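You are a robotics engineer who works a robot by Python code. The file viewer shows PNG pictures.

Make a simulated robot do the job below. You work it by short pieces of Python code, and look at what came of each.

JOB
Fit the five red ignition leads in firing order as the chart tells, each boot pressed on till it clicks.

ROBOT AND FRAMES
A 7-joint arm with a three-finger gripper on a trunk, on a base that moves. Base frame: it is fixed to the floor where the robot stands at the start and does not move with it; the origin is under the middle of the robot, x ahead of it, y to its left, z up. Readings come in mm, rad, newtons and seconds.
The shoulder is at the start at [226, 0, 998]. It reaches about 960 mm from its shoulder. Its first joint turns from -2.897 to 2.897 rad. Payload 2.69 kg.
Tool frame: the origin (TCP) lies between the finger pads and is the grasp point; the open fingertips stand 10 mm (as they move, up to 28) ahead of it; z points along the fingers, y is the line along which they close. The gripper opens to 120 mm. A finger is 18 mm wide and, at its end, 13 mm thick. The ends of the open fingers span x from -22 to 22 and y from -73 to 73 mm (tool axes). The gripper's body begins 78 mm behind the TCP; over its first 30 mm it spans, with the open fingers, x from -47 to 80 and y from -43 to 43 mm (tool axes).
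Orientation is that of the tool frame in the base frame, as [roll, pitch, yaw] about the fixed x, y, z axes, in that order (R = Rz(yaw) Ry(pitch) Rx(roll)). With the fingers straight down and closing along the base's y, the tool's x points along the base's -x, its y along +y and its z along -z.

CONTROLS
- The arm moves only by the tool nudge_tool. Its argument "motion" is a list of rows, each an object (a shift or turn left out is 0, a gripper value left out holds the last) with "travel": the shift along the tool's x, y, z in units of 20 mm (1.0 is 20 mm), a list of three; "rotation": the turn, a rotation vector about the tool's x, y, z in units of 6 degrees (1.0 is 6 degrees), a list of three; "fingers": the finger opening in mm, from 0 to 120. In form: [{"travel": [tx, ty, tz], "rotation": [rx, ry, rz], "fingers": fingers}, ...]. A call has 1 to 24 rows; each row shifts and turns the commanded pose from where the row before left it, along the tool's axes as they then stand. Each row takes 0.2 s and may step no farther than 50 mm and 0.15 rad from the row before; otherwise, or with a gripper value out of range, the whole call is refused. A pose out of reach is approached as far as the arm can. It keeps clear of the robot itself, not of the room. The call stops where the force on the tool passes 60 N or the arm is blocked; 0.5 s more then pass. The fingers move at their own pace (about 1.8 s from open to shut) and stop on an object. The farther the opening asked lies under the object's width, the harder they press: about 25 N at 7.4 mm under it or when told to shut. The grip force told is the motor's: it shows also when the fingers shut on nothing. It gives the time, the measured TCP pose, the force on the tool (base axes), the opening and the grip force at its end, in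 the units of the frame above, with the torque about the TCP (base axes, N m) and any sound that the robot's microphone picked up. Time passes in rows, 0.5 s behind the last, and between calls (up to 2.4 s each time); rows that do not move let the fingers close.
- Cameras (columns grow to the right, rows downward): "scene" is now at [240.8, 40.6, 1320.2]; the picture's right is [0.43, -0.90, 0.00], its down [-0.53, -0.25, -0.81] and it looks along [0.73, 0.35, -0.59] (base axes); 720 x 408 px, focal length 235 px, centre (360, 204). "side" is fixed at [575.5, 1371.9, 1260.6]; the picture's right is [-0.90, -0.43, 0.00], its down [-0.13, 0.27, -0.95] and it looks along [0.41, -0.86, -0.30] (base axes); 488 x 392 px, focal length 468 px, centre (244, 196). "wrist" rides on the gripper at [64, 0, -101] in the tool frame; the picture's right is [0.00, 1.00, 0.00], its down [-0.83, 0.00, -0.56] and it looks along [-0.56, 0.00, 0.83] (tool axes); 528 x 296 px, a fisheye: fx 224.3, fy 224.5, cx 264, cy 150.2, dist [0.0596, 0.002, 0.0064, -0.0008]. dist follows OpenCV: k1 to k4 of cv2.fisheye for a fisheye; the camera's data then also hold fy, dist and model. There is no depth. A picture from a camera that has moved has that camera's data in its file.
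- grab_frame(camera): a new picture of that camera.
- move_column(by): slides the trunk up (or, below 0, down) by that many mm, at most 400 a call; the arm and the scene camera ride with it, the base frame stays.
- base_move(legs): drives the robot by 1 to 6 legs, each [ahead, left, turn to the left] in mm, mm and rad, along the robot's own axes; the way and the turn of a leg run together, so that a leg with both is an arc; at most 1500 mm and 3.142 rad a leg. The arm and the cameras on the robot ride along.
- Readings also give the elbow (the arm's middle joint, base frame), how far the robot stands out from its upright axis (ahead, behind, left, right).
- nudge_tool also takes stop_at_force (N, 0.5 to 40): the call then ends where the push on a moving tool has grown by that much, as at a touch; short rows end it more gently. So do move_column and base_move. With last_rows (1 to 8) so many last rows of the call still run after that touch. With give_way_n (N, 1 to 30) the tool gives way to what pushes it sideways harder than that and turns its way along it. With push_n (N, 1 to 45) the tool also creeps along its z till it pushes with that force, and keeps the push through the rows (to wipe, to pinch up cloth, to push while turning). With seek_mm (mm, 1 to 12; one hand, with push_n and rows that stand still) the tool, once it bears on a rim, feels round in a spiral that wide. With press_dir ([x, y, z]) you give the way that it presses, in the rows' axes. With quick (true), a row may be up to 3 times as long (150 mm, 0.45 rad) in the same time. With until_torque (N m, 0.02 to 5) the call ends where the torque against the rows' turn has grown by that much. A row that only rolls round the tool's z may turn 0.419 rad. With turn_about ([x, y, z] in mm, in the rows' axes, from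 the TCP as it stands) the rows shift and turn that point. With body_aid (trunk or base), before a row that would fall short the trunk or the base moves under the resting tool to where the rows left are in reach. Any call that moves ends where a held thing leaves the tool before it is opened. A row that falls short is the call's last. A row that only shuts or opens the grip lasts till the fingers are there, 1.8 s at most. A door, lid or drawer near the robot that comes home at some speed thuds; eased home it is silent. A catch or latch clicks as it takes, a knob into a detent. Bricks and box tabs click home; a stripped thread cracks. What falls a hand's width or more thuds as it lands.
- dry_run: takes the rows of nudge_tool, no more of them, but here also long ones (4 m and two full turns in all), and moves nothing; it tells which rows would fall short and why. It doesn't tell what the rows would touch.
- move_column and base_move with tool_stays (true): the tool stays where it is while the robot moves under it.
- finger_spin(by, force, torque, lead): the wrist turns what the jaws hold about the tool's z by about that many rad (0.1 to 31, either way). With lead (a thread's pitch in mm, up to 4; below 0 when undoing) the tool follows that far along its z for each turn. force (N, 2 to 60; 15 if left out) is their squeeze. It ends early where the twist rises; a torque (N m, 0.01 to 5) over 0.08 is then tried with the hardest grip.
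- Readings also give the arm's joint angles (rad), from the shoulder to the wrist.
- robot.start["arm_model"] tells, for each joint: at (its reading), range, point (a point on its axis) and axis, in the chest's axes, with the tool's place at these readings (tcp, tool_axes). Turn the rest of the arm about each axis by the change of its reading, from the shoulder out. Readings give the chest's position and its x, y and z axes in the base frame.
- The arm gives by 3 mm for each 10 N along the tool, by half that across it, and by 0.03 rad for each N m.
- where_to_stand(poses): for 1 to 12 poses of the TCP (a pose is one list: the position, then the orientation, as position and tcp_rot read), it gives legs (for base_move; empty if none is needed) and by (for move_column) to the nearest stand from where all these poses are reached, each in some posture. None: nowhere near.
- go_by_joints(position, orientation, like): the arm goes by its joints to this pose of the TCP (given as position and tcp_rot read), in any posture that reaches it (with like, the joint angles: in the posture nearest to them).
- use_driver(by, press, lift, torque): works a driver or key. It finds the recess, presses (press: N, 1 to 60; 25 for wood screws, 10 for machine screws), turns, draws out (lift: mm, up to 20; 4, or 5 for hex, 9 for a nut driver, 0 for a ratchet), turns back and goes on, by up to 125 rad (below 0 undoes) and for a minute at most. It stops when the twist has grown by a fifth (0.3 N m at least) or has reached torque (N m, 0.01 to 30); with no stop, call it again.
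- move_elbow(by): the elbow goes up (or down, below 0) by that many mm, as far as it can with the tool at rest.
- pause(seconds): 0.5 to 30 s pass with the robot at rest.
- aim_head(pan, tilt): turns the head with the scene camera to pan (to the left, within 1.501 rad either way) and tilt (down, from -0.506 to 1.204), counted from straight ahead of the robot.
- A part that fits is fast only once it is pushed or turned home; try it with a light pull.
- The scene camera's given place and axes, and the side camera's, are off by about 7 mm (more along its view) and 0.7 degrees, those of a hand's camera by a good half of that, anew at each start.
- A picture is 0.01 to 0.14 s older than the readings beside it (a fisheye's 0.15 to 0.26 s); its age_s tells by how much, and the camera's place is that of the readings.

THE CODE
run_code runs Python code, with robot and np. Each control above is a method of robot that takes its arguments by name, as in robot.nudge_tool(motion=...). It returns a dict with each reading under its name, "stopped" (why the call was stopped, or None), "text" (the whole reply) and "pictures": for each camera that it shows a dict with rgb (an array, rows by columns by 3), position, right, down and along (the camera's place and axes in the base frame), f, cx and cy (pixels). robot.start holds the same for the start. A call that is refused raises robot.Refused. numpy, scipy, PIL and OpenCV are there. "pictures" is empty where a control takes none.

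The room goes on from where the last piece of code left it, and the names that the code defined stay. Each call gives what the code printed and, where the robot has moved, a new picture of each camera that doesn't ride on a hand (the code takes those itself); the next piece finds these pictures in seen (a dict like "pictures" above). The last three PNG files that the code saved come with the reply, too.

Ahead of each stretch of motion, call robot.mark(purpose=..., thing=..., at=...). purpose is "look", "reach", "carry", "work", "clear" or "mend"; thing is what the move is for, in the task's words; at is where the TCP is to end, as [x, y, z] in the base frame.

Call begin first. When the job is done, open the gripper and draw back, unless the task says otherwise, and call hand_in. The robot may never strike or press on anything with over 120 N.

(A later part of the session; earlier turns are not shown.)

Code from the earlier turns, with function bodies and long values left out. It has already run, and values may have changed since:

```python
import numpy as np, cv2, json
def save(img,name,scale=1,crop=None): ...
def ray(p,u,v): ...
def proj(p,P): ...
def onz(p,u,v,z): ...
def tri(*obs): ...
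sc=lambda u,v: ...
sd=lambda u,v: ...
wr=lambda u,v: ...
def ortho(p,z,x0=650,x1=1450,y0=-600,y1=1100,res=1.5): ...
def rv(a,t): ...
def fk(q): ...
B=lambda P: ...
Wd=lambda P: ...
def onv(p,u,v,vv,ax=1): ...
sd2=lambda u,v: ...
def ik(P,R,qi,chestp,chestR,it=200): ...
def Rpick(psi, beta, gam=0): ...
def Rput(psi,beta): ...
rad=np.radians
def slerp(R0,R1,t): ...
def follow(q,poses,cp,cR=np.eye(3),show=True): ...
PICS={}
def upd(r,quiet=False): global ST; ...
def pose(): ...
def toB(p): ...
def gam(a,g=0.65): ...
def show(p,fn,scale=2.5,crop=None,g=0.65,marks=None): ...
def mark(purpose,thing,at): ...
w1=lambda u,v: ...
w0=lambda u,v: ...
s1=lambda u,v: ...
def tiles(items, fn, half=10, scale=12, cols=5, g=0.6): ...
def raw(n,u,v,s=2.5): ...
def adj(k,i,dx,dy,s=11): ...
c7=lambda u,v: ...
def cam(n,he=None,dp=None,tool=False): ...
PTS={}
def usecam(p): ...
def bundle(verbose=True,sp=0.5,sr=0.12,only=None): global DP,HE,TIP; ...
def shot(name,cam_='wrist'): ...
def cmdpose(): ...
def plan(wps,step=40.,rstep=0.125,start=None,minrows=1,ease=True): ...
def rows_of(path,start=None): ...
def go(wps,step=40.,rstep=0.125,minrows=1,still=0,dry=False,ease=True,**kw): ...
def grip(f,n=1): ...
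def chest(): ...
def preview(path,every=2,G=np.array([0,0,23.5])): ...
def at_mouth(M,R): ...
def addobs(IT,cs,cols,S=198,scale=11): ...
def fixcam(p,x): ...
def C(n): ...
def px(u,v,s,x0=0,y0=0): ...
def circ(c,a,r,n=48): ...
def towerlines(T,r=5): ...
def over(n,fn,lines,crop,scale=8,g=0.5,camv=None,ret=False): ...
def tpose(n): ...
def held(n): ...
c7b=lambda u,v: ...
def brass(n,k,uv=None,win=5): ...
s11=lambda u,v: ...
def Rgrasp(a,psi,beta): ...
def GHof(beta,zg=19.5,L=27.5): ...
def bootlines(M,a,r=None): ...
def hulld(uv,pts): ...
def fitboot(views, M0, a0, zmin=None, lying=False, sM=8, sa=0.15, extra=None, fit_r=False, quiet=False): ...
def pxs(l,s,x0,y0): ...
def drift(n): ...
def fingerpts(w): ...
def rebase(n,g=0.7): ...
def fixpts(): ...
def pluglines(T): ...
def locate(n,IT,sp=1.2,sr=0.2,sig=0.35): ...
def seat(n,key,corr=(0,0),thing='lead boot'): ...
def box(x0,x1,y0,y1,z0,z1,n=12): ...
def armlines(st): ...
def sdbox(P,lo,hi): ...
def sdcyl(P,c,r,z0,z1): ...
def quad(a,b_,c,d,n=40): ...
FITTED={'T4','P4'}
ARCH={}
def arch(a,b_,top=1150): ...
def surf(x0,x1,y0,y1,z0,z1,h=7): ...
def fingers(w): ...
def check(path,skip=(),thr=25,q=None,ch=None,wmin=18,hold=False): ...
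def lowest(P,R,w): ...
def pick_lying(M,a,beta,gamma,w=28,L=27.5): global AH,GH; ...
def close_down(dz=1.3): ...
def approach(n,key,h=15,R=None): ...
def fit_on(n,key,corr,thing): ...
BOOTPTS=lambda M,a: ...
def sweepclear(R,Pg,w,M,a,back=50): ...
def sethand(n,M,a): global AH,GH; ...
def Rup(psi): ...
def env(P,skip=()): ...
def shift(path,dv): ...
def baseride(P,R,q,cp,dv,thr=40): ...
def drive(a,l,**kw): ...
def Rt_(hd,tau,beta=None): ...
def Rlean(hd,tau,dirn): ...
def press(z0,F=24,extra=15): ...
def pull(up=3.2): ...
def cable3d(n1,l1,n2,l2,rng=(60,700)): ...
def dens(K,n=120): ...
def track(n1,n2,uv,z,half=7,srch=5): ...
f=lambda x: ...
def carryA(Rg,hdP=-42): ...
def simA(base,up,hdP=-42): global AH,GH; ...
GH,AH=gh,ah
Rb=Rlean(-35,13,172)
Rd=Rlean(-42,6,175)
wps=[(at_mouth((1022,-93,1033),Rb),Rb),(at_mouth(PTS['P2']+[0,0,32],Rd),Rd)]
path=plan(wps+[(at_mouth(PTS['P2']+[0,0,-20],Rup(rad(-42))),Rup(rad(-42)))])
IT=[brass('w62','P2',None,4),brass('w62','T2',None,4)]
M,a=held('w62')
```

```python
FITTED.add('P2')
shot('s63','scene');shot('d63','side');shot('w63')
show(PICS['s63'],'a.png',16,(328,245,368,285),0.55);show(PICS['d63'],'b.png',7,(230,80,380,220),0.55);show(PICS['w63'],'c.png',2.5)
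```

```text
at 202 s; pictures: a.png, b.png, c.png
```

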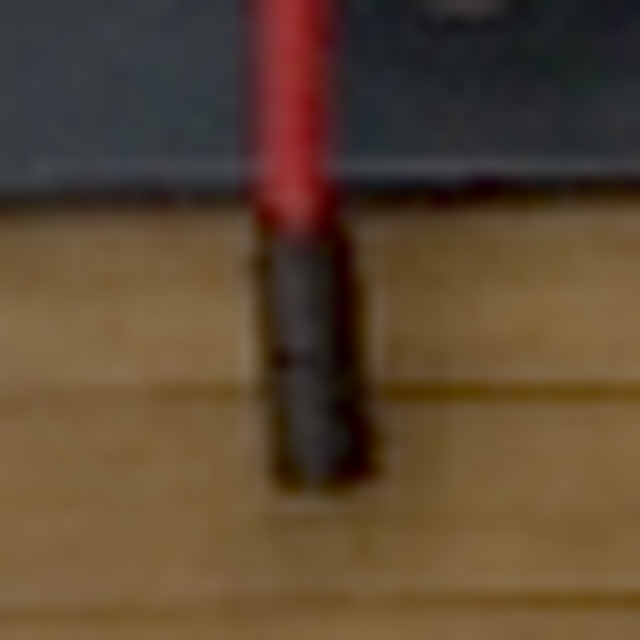

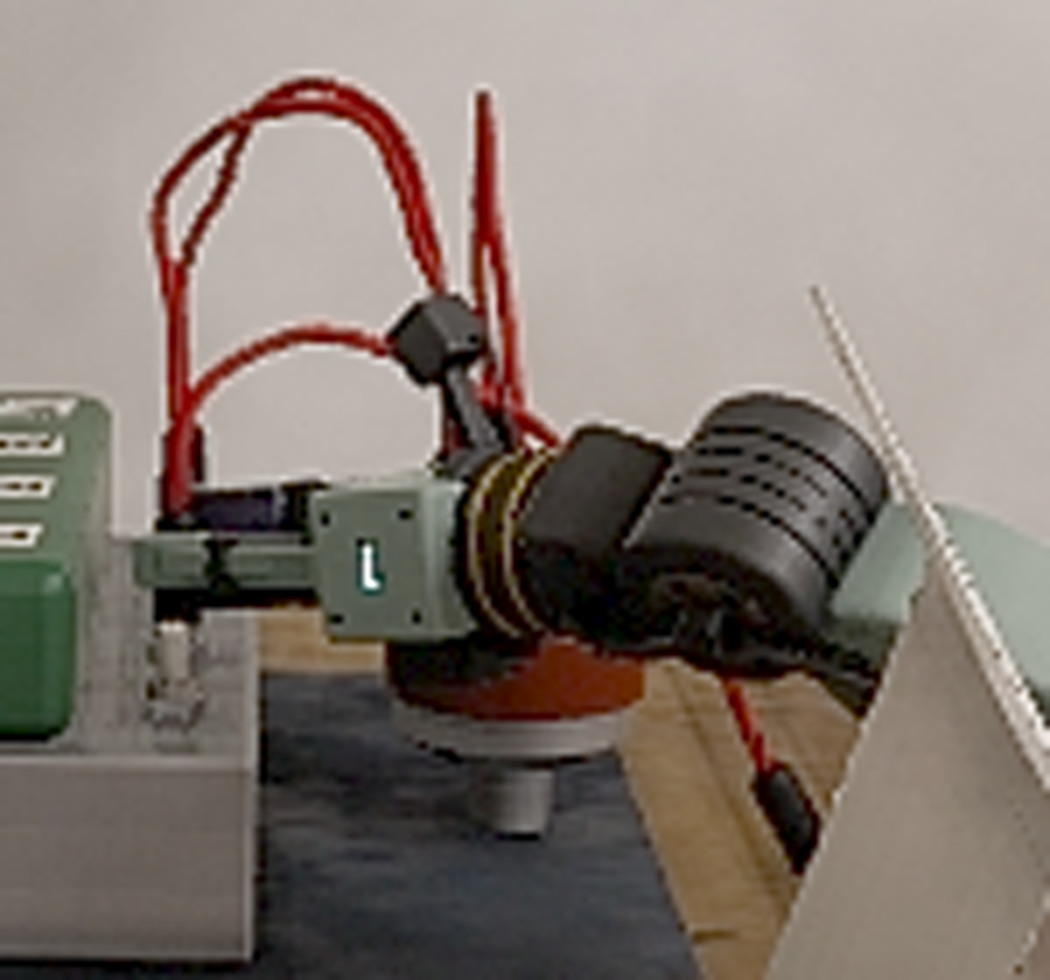

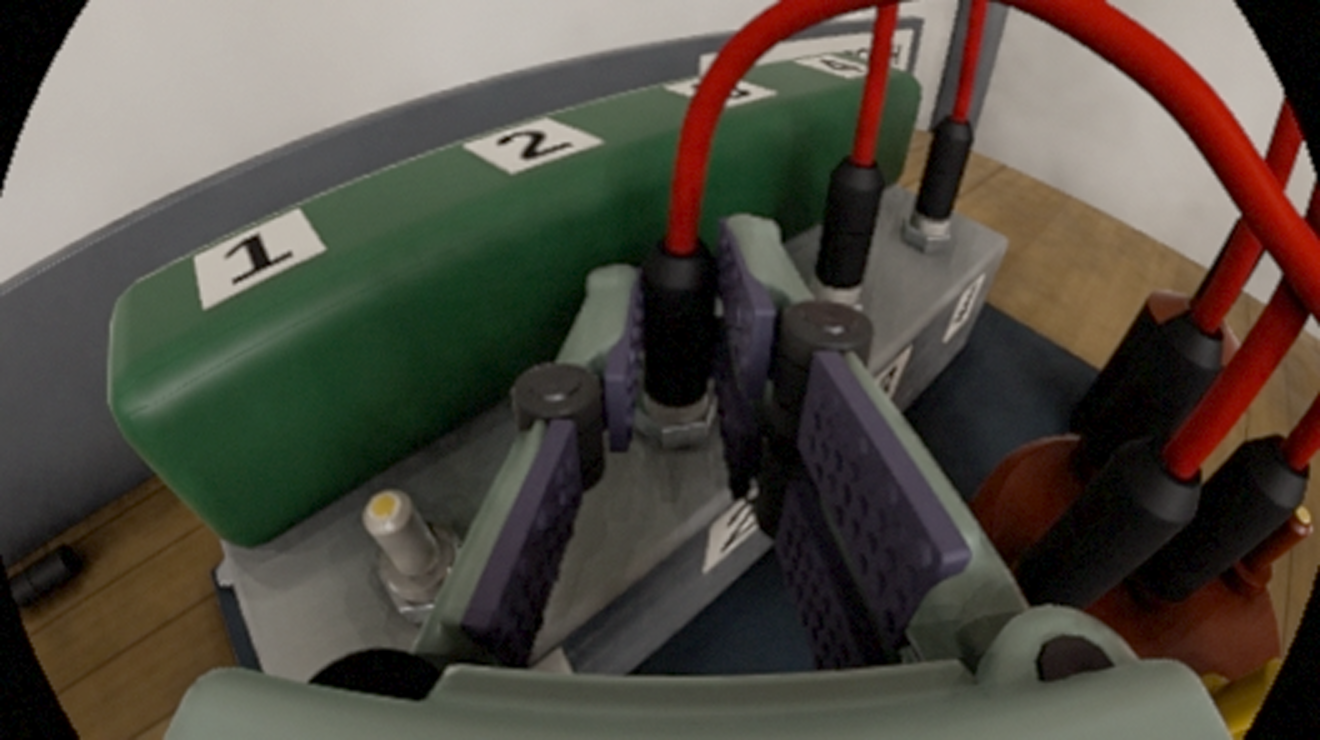

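```python
os_=pxs([(256,265),(266,380),(274,470),(300,492),(350,488),(374,455),(366,350),(355,260)],16,328,245)
od=pxs([(753,790),(772,835),(795,868),(795,775),(815,815)],7,230,80)
Mf,af=fitboot([(C('s63'),os_,px(300,238,16,328,245)),(C('d63'),od,px(767,770,7,230,80))],np.array([830,-140,864.]),[-0.45,-0.03,-0.9],zmin=860,sM=15,sa=0.3)
Kf=np.array([(1078,-125,1004),(1076,-125,1030),(1062,-125,1055),(1025,-125,1070),(985,-125,1060),(945,-127,1035),(915,-130,1010),(880,-134,960),Mf-44*af]);ARCH['2']=dens(Kf)
over('d63','a.png',[ARCH['2']]+bootlines(Mf,af),(230,80,380,220),7)
over('s63','b.png',[ARCH['2']]+bootlines(Mf,af),(300,140,400,290),7)
P0,R0=cmdpose();GHs,AHs=GH.copy(),AH.copy()
for psi,bd in((-15,28),(-15,20),(0,25)):
    beta=rad(bd);Rg=Rgrasp(af,rad(psi),beta);gh,ah=GHof(beta,19.5,27.5);Pg=Mf-Rg@gh;Pp=Pg-Rg[:,2]*55
    wps=[(P0-R0[:,2]*22+[0,0,4],Rput(rad(-38),rad(11)),26),((990,-72,1022),Rput(rad(-24),rad(14)),30),((885,-66,1015),Rput(rad(-14),rad(26)),34),((812,-92,978),slerp(Rput(rad(-14),rad(30)),Rg,0.6),38),(Pp,Rg,40)]
    print(psi,bd,'Pg',Pg.round(1),'z',Rg[:,2].round(2),'low',lowest(Pg,Rg,40),lowest(Pg,Rg,18))
    path=go(wps+[(Pg,Rg,32)],dry=True);check(path,thr=35,skip=('P2',))
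```

```text
M [ 831.7 -143.   865. ] a [-0.47 -0.08 -0.88] r 8.69 sd [1.28 0.82 0.9  0.05 0.03 0.05] cost 4.6
-15 28 Pg [ 834.5 -134.6  904.5] z [ 0.52 -0.32 -0.79] low 870.0592955927069 871.7390172010544
14 every row is in reach
rows 14 ik err 0.000 qmin [-1.77  1.18  1.2   1.7   1.33  0.55 -0.65] qmax [-1.24  1.59  1.4   2.43  2.02  1.11  0.57] end elbow [ 438.  174. 1042.] wrist [ 711.  -59. 1090.]
fing-arch2 5@0; fing-table 11@13; fing-cover 22@0; fing-block 26@0; fing-P1 28@0; fing-T3 28@3; fing-cap 32@4; fore-chart 33@0; fing-plate 34@13; fing-arch3 34@3
-15 20 Pg [ 832.4 -134.4  902.8] z [ 0.63 -0.33 -0.7 ] low 869.8697232985508 870.1971531839919
14 every row is in reach
rows 14 ik err 0.000 qmin [-1.79  1.18  1.2   1.7   1.32  0.56 -0.69] qmax [-1.24  1.5   1.43  2.5   2.01  1.03  0.58] end elbow [ 412.  174. 1005.] wrist [ 683.  -56. 1067.]
fing-arch2 5@0; fing-table 11@13; fing-cover 21@0; fing-block 26@0; fing-P1 28@0; fing-T3 28@4; fing-arch3 31@4; fore-chart 33@0; fing-cap 33@4; fing-plate 34@13
0 25 Pg [ 833.  -139.5  904.7] z [ 0.6  -0.07 -0.8 ] low 870.969510035499 870.0080745221753
14 every row is in reach
rows 14 ik err 0.000 qmin [-1.74  1.18  1.19  1.7   1.33  0.55 -1.14] qmax [-1.24  1.69  1.41  2.53  2.    1.26  0.57] end elbow [ 475.  166. 1075.] wrist [ 692. -123. 1092.]
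fing-arch2 5@0; fing-table 11@13; fing-cover 22@0; fing-block 26@0; fing-P1 28@0; fing-T3 28@3; fing-cap 30@13; fore-chart 33@0; fing-arch3 34@4
at 202 s; pictures: scene, side, a.png, b.png
```

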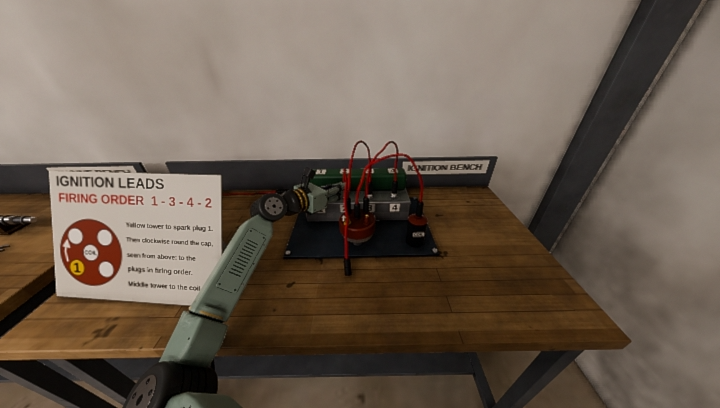

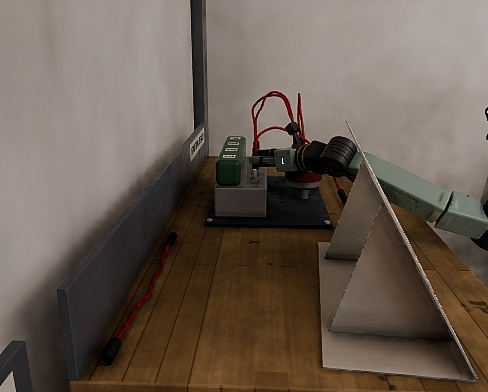

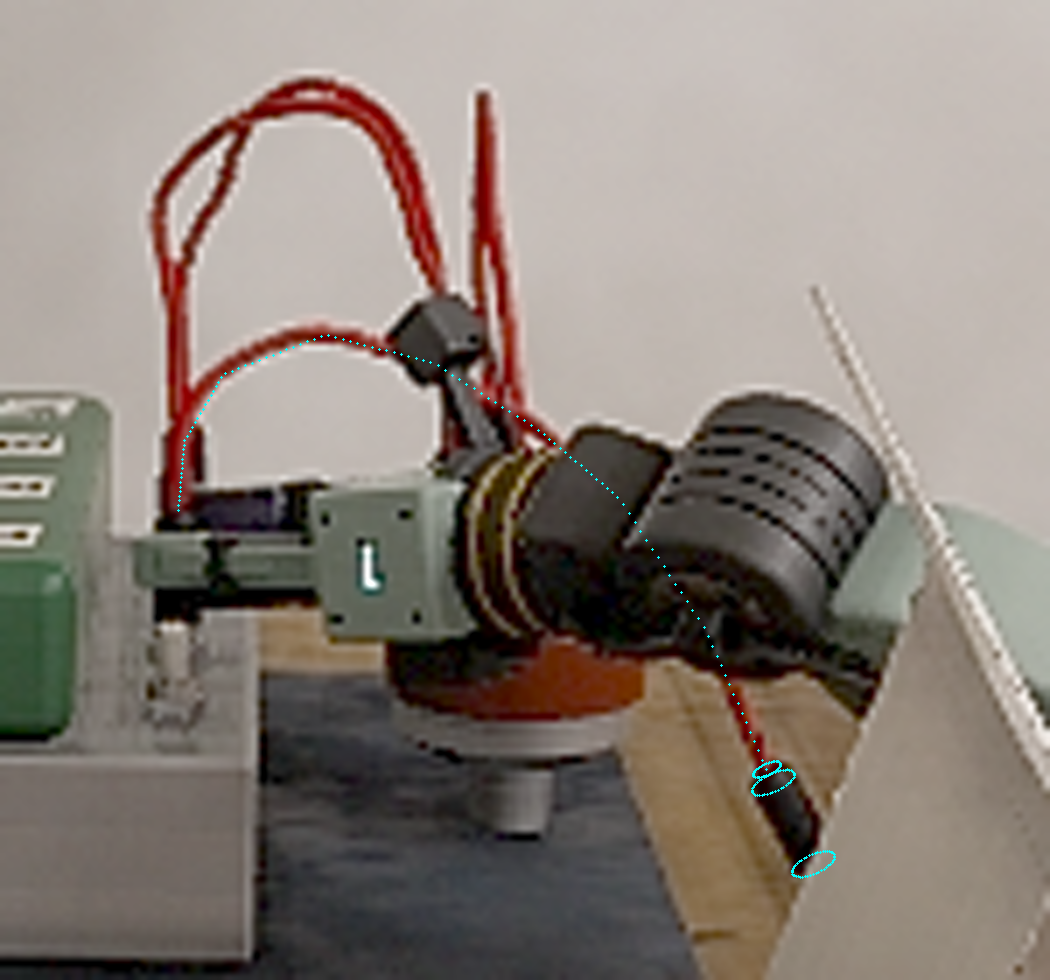

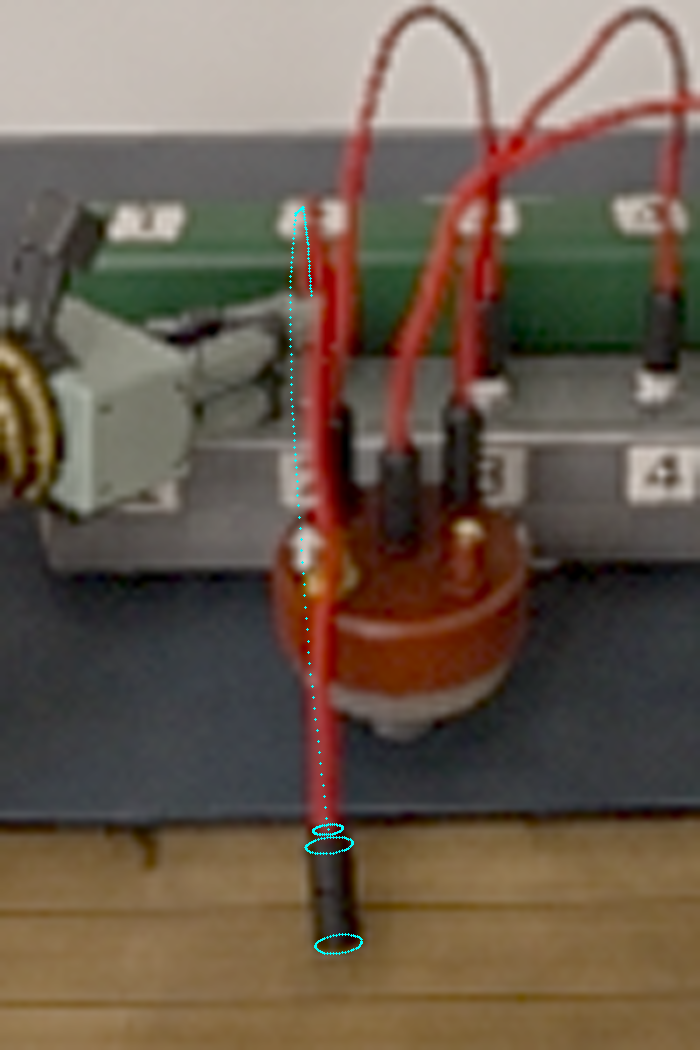

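```python
beta=rad(28);Rg=Rgrasp(af,rad(-12),beta);GH,AH=GHof(beta,19.5,27.5);Pg=Mf-Rg@GH;Pp=Pg-Rg[:,2]*55
for hd in(-10,5,20):
    R1=Rup(rad(hd));print(hd);check([(at_mouth(PTS['T2']+[0,0,h],R1),R1,23) for h in(40,10,-20)],thr=25,skip=('T2','arch2'),q=np.array([-1.5,1.5,1.2,2.3,2.1,1.0,-0.8]))
P0,R0=cmdpose()
wps=[(P0-R0[:,2]*22+[0,0,4],Rput(rad(-38),rad(11)),26),((990,-74,1022),Rput(rad(-24),rad(14)),30),((885,-70,1015),Rput(rad(-14),rad(26)),34),((812,-95,978),slerp(Rput(rad(-14),rad(30)),Rg,0.6),38),(Pp,Rg,40)]
mark('clear','lead boot on plug 2',wps[1][0])
grip(23)
mark('reach','lead of plug 2, free boot',Pg)
r=go(wps,step=34)
shot('w64');shot('s64','scene');shot('d64','side');print(drift('w64'))
over('w64','a.png',bootlines(Mf,af),(164,40,364,200),6)
```

```text
-10
rows 3 ik err 0.000 qmin [-1.32  1.54  1.14  2.38  2.11  1.16 -1.08] qmax [-1.3   1.64  1.29  2.45  2.29  1.19 -1.04] end elbow [ 525.  154. 1037.] wrist [ 701. -153. 1114.]
fing-TC 1@2; fing-archC 6@0; fing-cap 10@2; fing-T1 21@2
5
rows 3 ik err 0.000 qmin [-1.16  1.65  1.17  2.39  2.23  1.47 -1.42] qmax [-1.15  1.72  1.33  2.46  2.4   1.5  -1.36] end elbow [ 578.  127. 1076.] wrist [ 699. -212. 1114.]
fing-TC 7@2; fing-cap 10@2; fing-archC 12@0; fing-T1 22@2
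20
rows 3 ik err 0.000 qmin [-0.97  1.74  1.22  2.33  2.26  1.77 -1.67] qmax [-0.97  1.8   1.38  2.39  2.39  1.79 -1.59] end elbow [ 632.   84. 1104.] wrist [ 711. -269. 1114.]
fing-cap 10@2; fing-TC 12@2; fing-archC 17@0; fing-T1 21@2; fing-T4 22@2
P [1060.8 -110.   990.4] z [ 0.72 -0.66 -0.19] x [ 0.14 -0.12  0.98] F [-0.3  0.8 -0.2] T [-0.01  0.    0.  ] w 23.0 g 0.2 stop None
  q [-1.194, 1.171, 1.18, 1.648, 1.285, 0.719, 0.635] elbow [558. 114. 911.] chest [ 301. -185. 1038.]
  >> mean force: [-0.09, 0.01, -0.59]
  >> joints allow a turn about the tool's z of: [2.269, -5.236]
P [ 803.8 -120.   951.7] z [ 0.53 -0.27 -0.8 ] x [ 0.82 -0.06  0.57] F [-0.2  0.3  0.2] T [-0.02  0.02  0.01] w 40.0 g 0.1 stop None
  q [-1.634, 1.59, 1.225, 2.41, 1.518, 1.18, -0.696] elbow [ 413.  174. 1057.] chest [ 301. -185. 1038.]
  >> joints allow a turn about the tool's z of: [3.665, -2.269]
  rows 13 off [-0.9  0.5  3.1] [-0.    0.3   0.26]
(array([0.1, 0.6, 5.8]), array([0.  , 0.27, 0.55]))
at 207 s; pictures: scene, side, a.png
```

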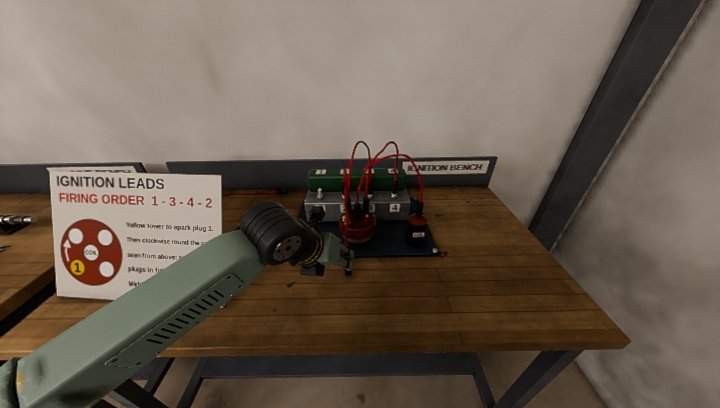

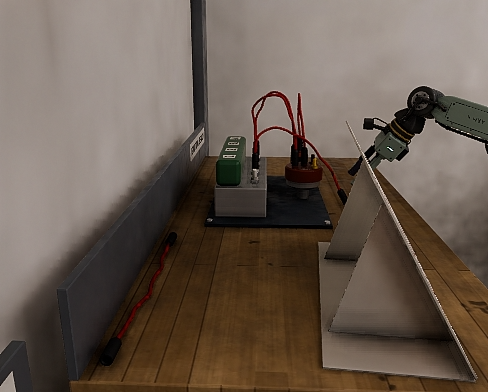

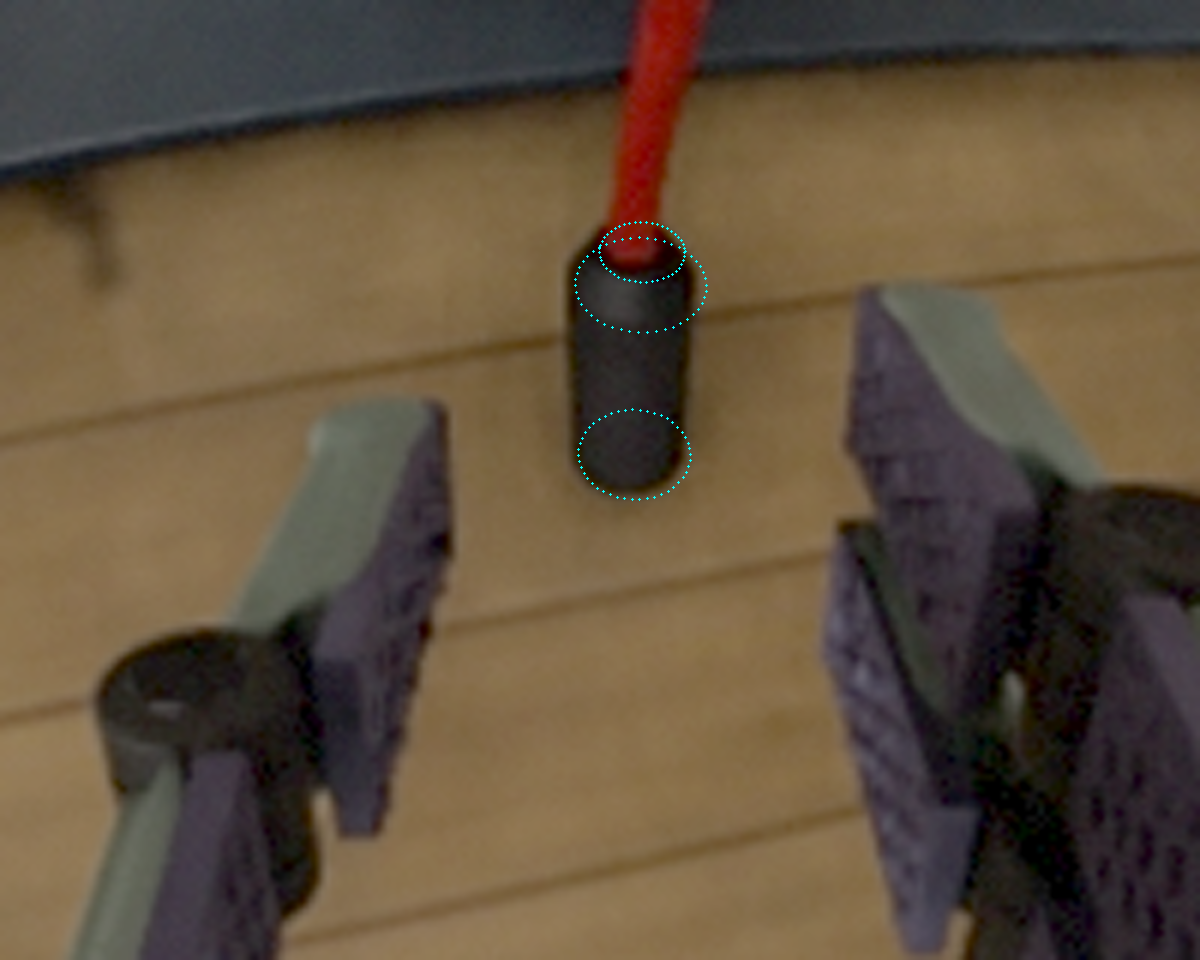

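```python
print(PICS['w64']['P'],pose()[0],cmdpose()[0]);shot('w65');print(PICS['w65']['P'],drift('w65'))
o64=pxs([(566,280),(569,360),(573,445),(590,480),(630,495),(670,478),(685,440),(690,360),(695,280),(682,245),(582,245)],6,164,40)
M1,a1=fitboot([(C('w64'),o64,px(632,267,6,164,40))],Mf,af,zmin=860,sM=3,sa=0.05)
M1,a1=fitboot([(C('w65'),o64,px(632,267,6,164,40))],Mf,af,zmin=860,sM=3,sa=0.05)
over('w65','b.png',bootlines(M1,a1),(234,60,304,135),8)
rebase('w65',0.8)
Rg=Rgrasp(a1,rad(-12),beta);GH,AH=GHof(beta,20.5,27.5);Pg=M1-Rg@GH;print(Pg,sweepclear(Rg,Pg,32,M1,a1),lowest(Pg,Rg,34),lowest(Pg,Rg,18))
r=go([(Pg,Rg,32)],step=20)
r=grip(0)
shot('w66');show(PICS['w66'],'a.png',7,(194,70,354,230),0.5)
```

```text
[ 804.83 -119.82  954.37] [ 803.82 -119.95  951.7 ] [ 804.77 -120.41  948.6 ]
[ 804.83 -119.82  954.37] (array([0.1, 0.6, 5.8]), array([0.  , 0.27, 0.55]))
M [ 832.8 -142.5  864.4] a [-0.47 -0.09 -0.88] r 8.70 sd [0.33 0.28 0.64 0.02 0.01 0.05] cost 1.4
M [ 832.8 -142.5  864.4] a [-0.47 -0.09 -0.88] r 8.70 sd [0.33 0.28 0.64 0.02 0.01 0.05] cost 1.4
[ 834.85 -134.23  904.79] [7.1 7. ] 871.2312794056422 871.8228530341325
P [ 835.1 -134.   904.4] z [ 0.53 -0.28 -0.8 ] x [ 0.82 -0.06  0.56] F [0.4 0.7 0.2] T [-0.02  0.01  0.01] w 31.8 g 0.0 stop None
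  q [-1.548, 1.546, 1.381, 2.368, 1.679, 1.115, -0.728] elbow [ 443.  172. 1037.] chest [ 301. -185. 1038.]
  >> joints allow a turn about the tool's z of: [3.665, -2.269]
  rows 6 off [ 0.2  0.3 -0.4] [ 0.11  0.33 -0.15]
P [ 835.  -134.1  904.5] z [ 0.53 -0.29 -0.8 ] x [ 0.82 -0.06  0.56] F [-0.6 -0.1  0.9] T [-0.01  0.   -0.03] w 18.0 g 25.0 stop None
  q [-1.548, 1.546, 1.381, 2.368, 1.677, 1.115, -0.728] elbow [ 443.  172. 1037.] chest [ 301. -185. 1038.]
  >> mean force: [0.01, -0.07, 0.1]
  >> joints allow a turn about the tool's z of: [3.665, -2.269]
at 210 s; pictures: scene, side, b.png, a.png
```

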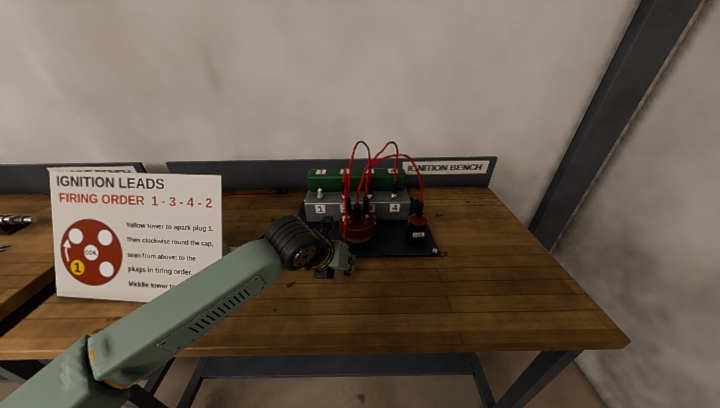

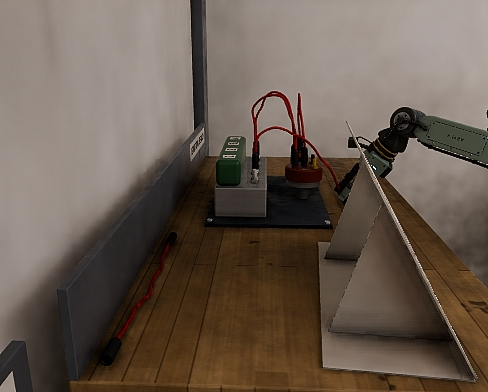

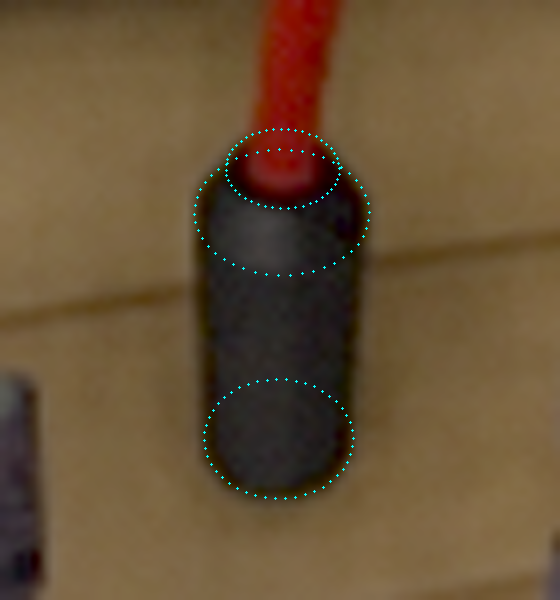

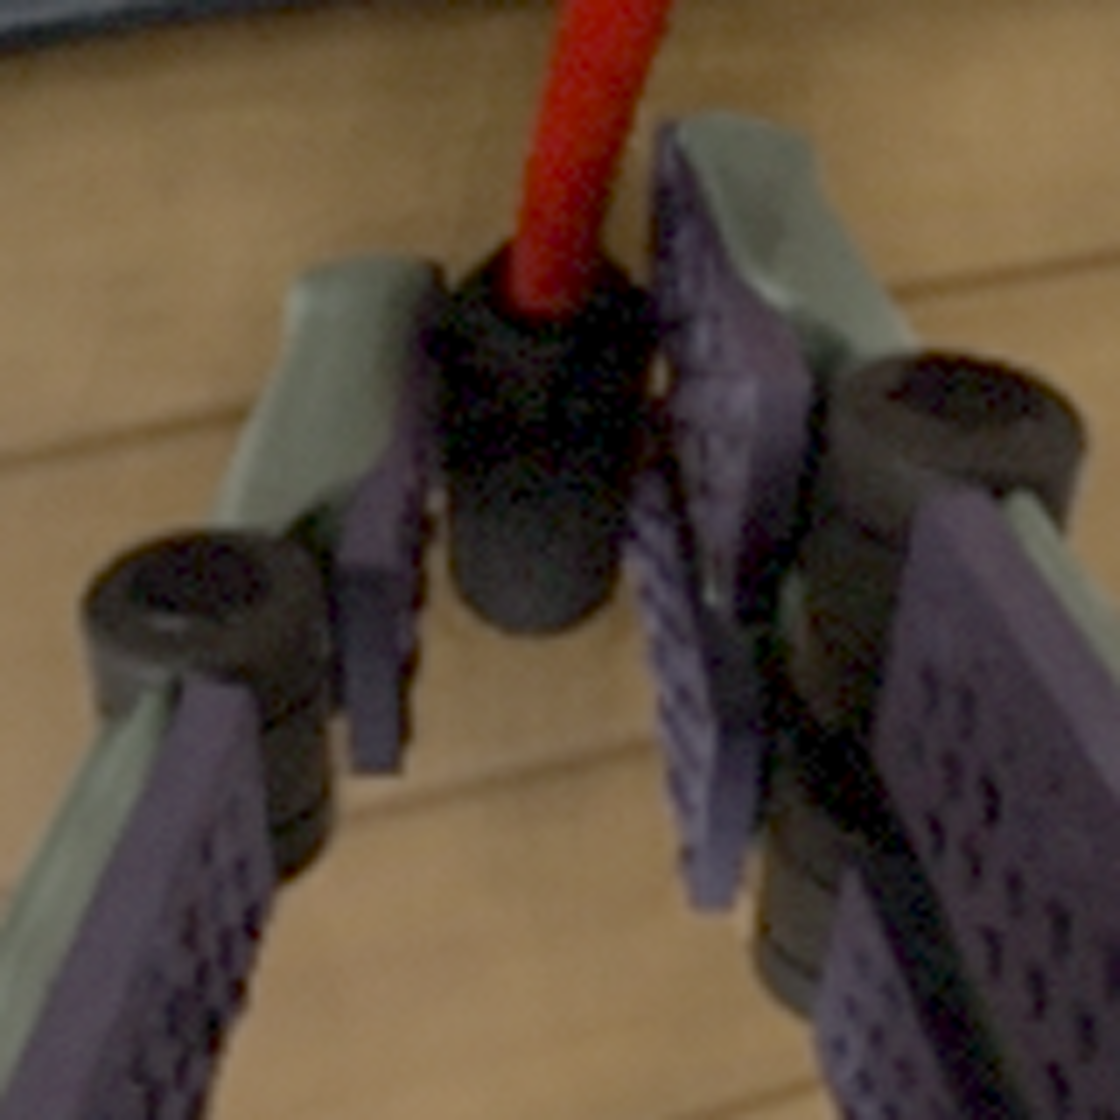

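```python
o66=pxs([(448,530),(452,575),(478,615),(532,635),(590,612),(617,560),(470,288),(500,250),(620,268),(650,300),(655,350)],7,194,70)
M2,a2=fitboot([(C('w66'),o66,px(546,319,7,194,70))],M1,a1,zmin=860,sM=1.2,sa=0.03)
print(tpose('w66')[1].T@(M1-tpose('w66')[0]),tpose('w66')[1].T@a1)
sethand('w66',M2,a2)
del ARCH['2']
R1=Rup(rad(10));P0,R0=cmdpose()
wps=[(at_mouth((838,-150,925),slerp(R0,R1,0.35)),slerp(R0,R1,0.35)),(at_mouth((868,-175,1005),slerp(R0,R1,0.85)),slerp(R0,R1,0.85)),(at_mouth(PTS['T2']+[0,0,36],R1),R1)]
path=go(wps,dry=True);check(path,thr=30,hold=True)
```

```text
M [ 832.  -140.8  864.2] a [-0.48 -0.07 -0.87] r 8.69 sd [0.26 0.22 0.58 0.01 0.01 0.05] cost 6.0
[-25.86   0.8   35.5 ] [-0.88 -0.    0.48]
GH [-26.73  -0.64  34.72] AH [-0.89 -0.02  0.46] beta 27.5 axis at x=-6: [-6.  -0.3 23.9]
9 every row is in reach
rows 9 ik err 0.000 qmin [-1.55  1.56  1.15  2.39  1.71  1.11 -1.59] qmax [-1.16  1.94  1.36  2.54  2.19  1.44 -0.78] end elbow [ 565.  104. 1178.] wrist [ 699. -232. 1171.]
boot-table 10@0; fing-archC 15@8; boot-archC 21@8; fing-table 22@0; boot-TC 25@8
at 210 s; pictures: scene, side
```

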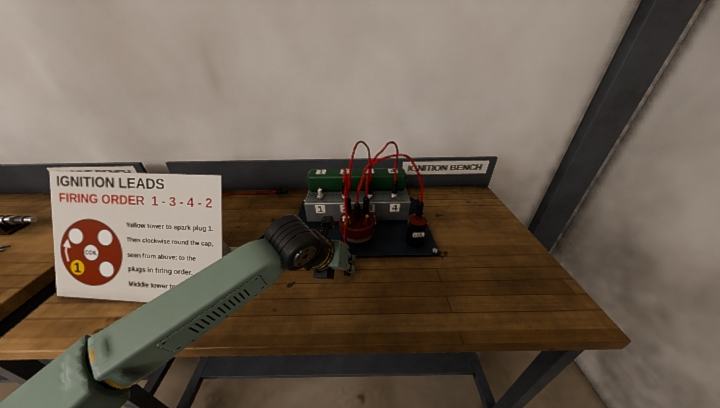

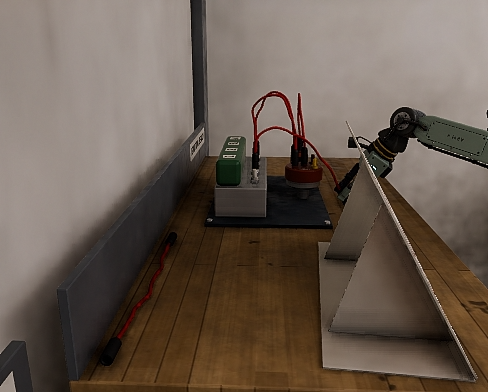

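```python
wps=[(at_mouth((842,-150,925),slerp(R0,R1,0.22)),slerp(R0,R1,0.22)),(at_mouth((873,-175,1008),slerp(R0,R1,0.7)),slerp(R0,R1,0.7)),(at_mouth(PTS['T2']+[0,0,36],R1),R1)]
check(plan(wps),thr=30,hold=True)
mark('carry','plug 2 lead boot to its tower on the cap',at_mouth(PTS['T2']+[0,0,18],R1))
r=go(wps,step=30)
shot('w67');shot('s67','scene');shot('d67','side');print(drift('w67'))
show(PICS['w67'],'a.png',2.5,None,0.6)
over('w67','b.png',bootlines(*held('w67'))+towerlines(PTS['T2']),(214,90,324,220),8)
show(PICS['d67'],'c.png',7,(230,70,380,210),0.55)
```

```text
rows 9 ik err 0.000 qmin [-1.55  1.56  1.12  2.38  1.69  1.12 -1.61] qmax [-1.18  1.97  1.36  2.45  2.18  1.41 -0.76] end elbow [ 560.  102. 1189.] wrist [ 699. -232. 1171.]
boot-table 11@0; fing-archC 15@8; boot-archC 21@8; fing-table 23@0; boot-TC 25@8; fing-cap 26@2
P [ 906.7 -195.9 1062.6] z [ 0.87  0.15 -0.46] x [0.46 0.09 0.89] F [-0.2 -0.5  0.5] T [ 0.03  0.03 -0.01] w 18.0 g 24.8 stop None
  q [-1.154, 1.92, 1.243, 2.379, 2.189, 1.449, -1.562] elbow [ 570.  105. 1170.] chest [ 300. -185. 1035.]
  >> joints allow a turn about the tool's z of: [0.698, -1.92]
  rows 10 off [ 1.9 -0.4 -0.2] [ 0.28  0.22 -0.29]
(array([ 2.7, -0.2,  0.3]), array([ 0.09,  0.17, -0.2 ]))
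at 212 s; pictures: scene, side, a.png, b.png, c.png
```

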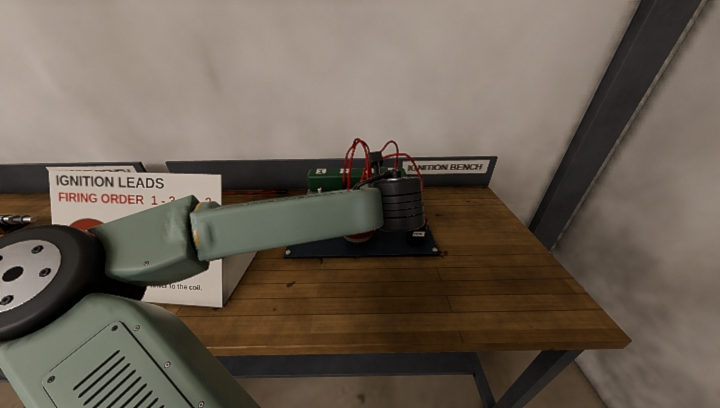

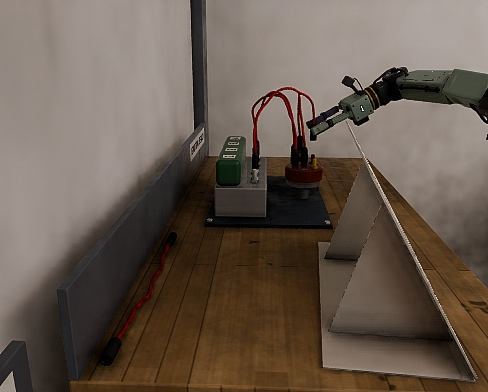

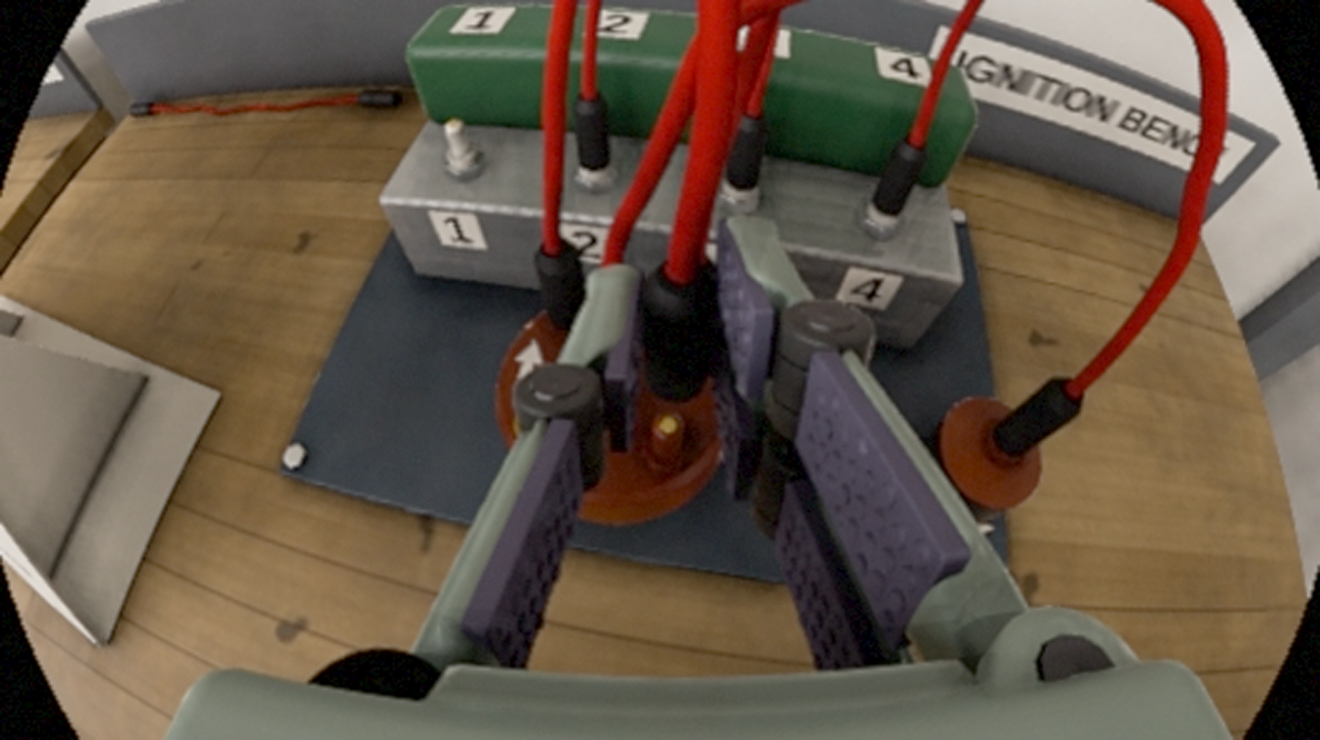

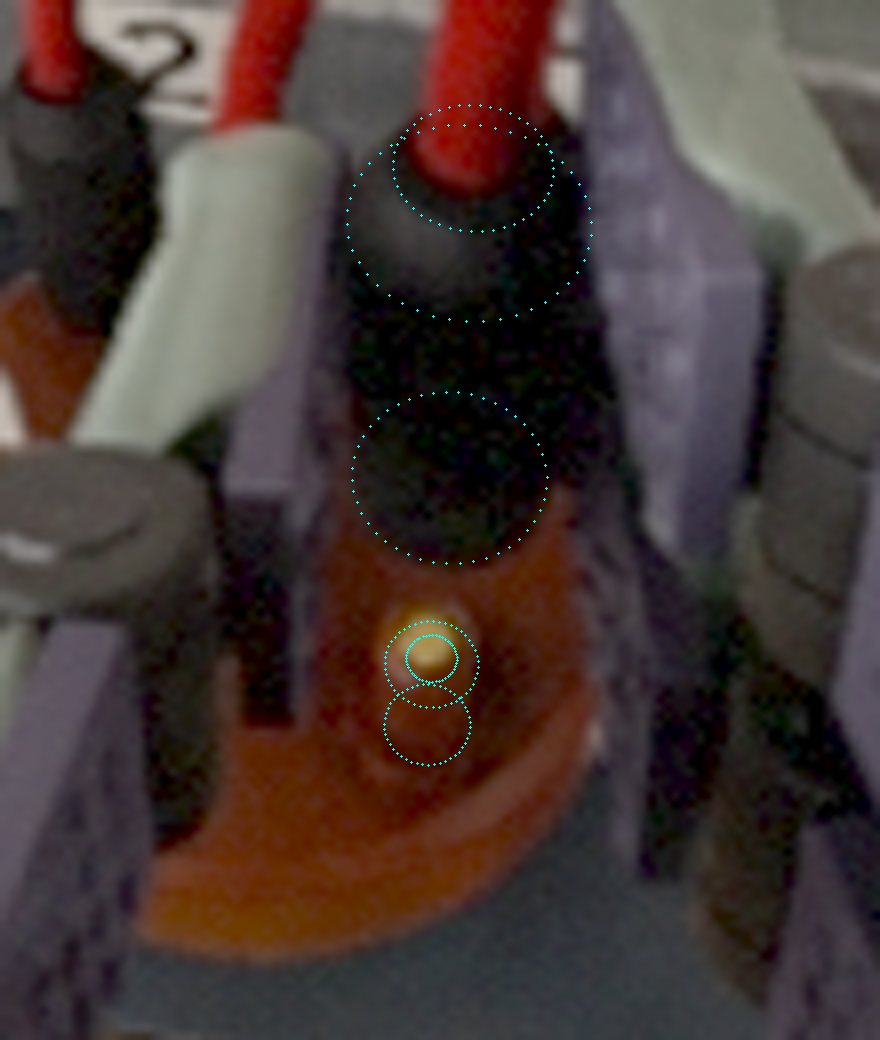

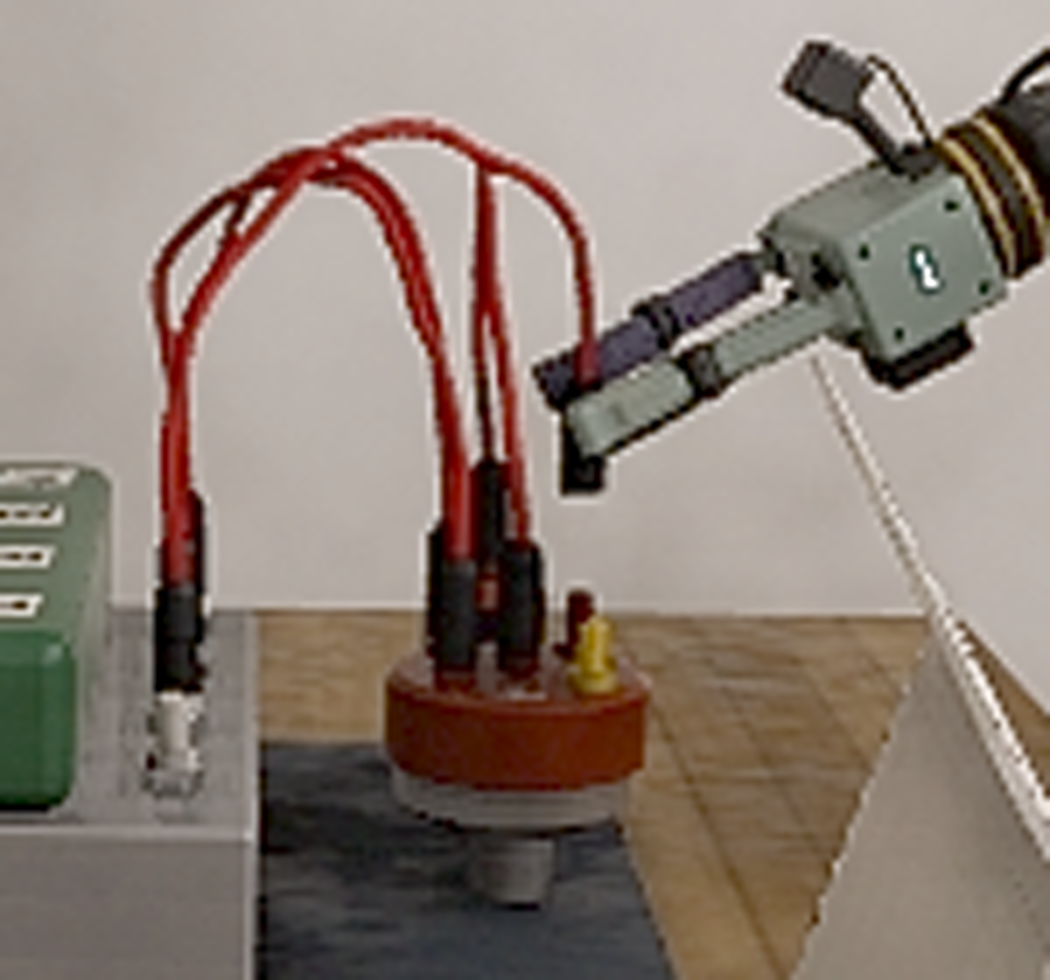

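```python
IT=[brass('w67','T2',px(429,646,8,214,90),4),brass('w67','P1',px(454,125,2.5),3)]
locate('w67',IT,1.3,0.25)
M,a=held('w67');print('mouth-top',(M-PTS['T2']).round(1),a.round(3),drift('w67'))
r=approach('w67','T2',21)
shot('w68');shot('d68','side')
IT=[brass('w68','T2',None,4),brass('w68','P1',None,3)]
tiles(IT,'a.png',g=0.5);locate('w68',IT,1.3,0.25)
M,a=held('w68');print('mouth-top',(M-PTS['T2']).round(1),a.round(3),drift('w68'))
over('w68','b.png',bootlines(*held('w68'))+towerlines(PTS['T2']),(214,90,324,220),8)
over('d68','c.png',bootlines(*held('w68'))+towerlines(PTS['T2']),(290,115,340,175),16)
```

```text
dp [-1.2  -0.82 -0.88 -0.06  0.07 -0.12] res [-0.   0.1  0.1  0. ]
mouth-top [ 1.3 -1.1 35.3] [-0.  0. -1.] (array([ 1.5, -1. , -0.6]), array([ 0.02,  0.25, -0.32]))
P [ 902.6 -195.7 1048.7] z [ 0.87  0.15 -0.46] x [0.45 0.09 0.89] F [-0.5 -0.1 -0.7] T [-0.02 -0.01 -0.03] w 18.0 g 24.9 stop None
  q [-1.154, 1.906, 1.274, 2.405, 2.224, 1.452, -1.588] elbow [ 571.  108. 1163.] chest [ 300. -185. 1035.]
  >> joints allow a turn about the tool's z of: [0.698, -2.094]
  rows 4 off [-0.7 -1.3  0.2] [ 0.19  0.15 -0.43]
dp [-0.11 -1.65  0.51  0.02 -0.07  0.04] res [ 0.1  0.  -0.1 -0.1]
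mouth-top [-0.2 -0.9 24.4] [ 0.  0. -1.] (array([ 1.1, -2. ,  2.8]), array([ 0.09, -0.01, -0.22]))
at 213 s; pictures: scene, side, a.png, b.png, c.png
```

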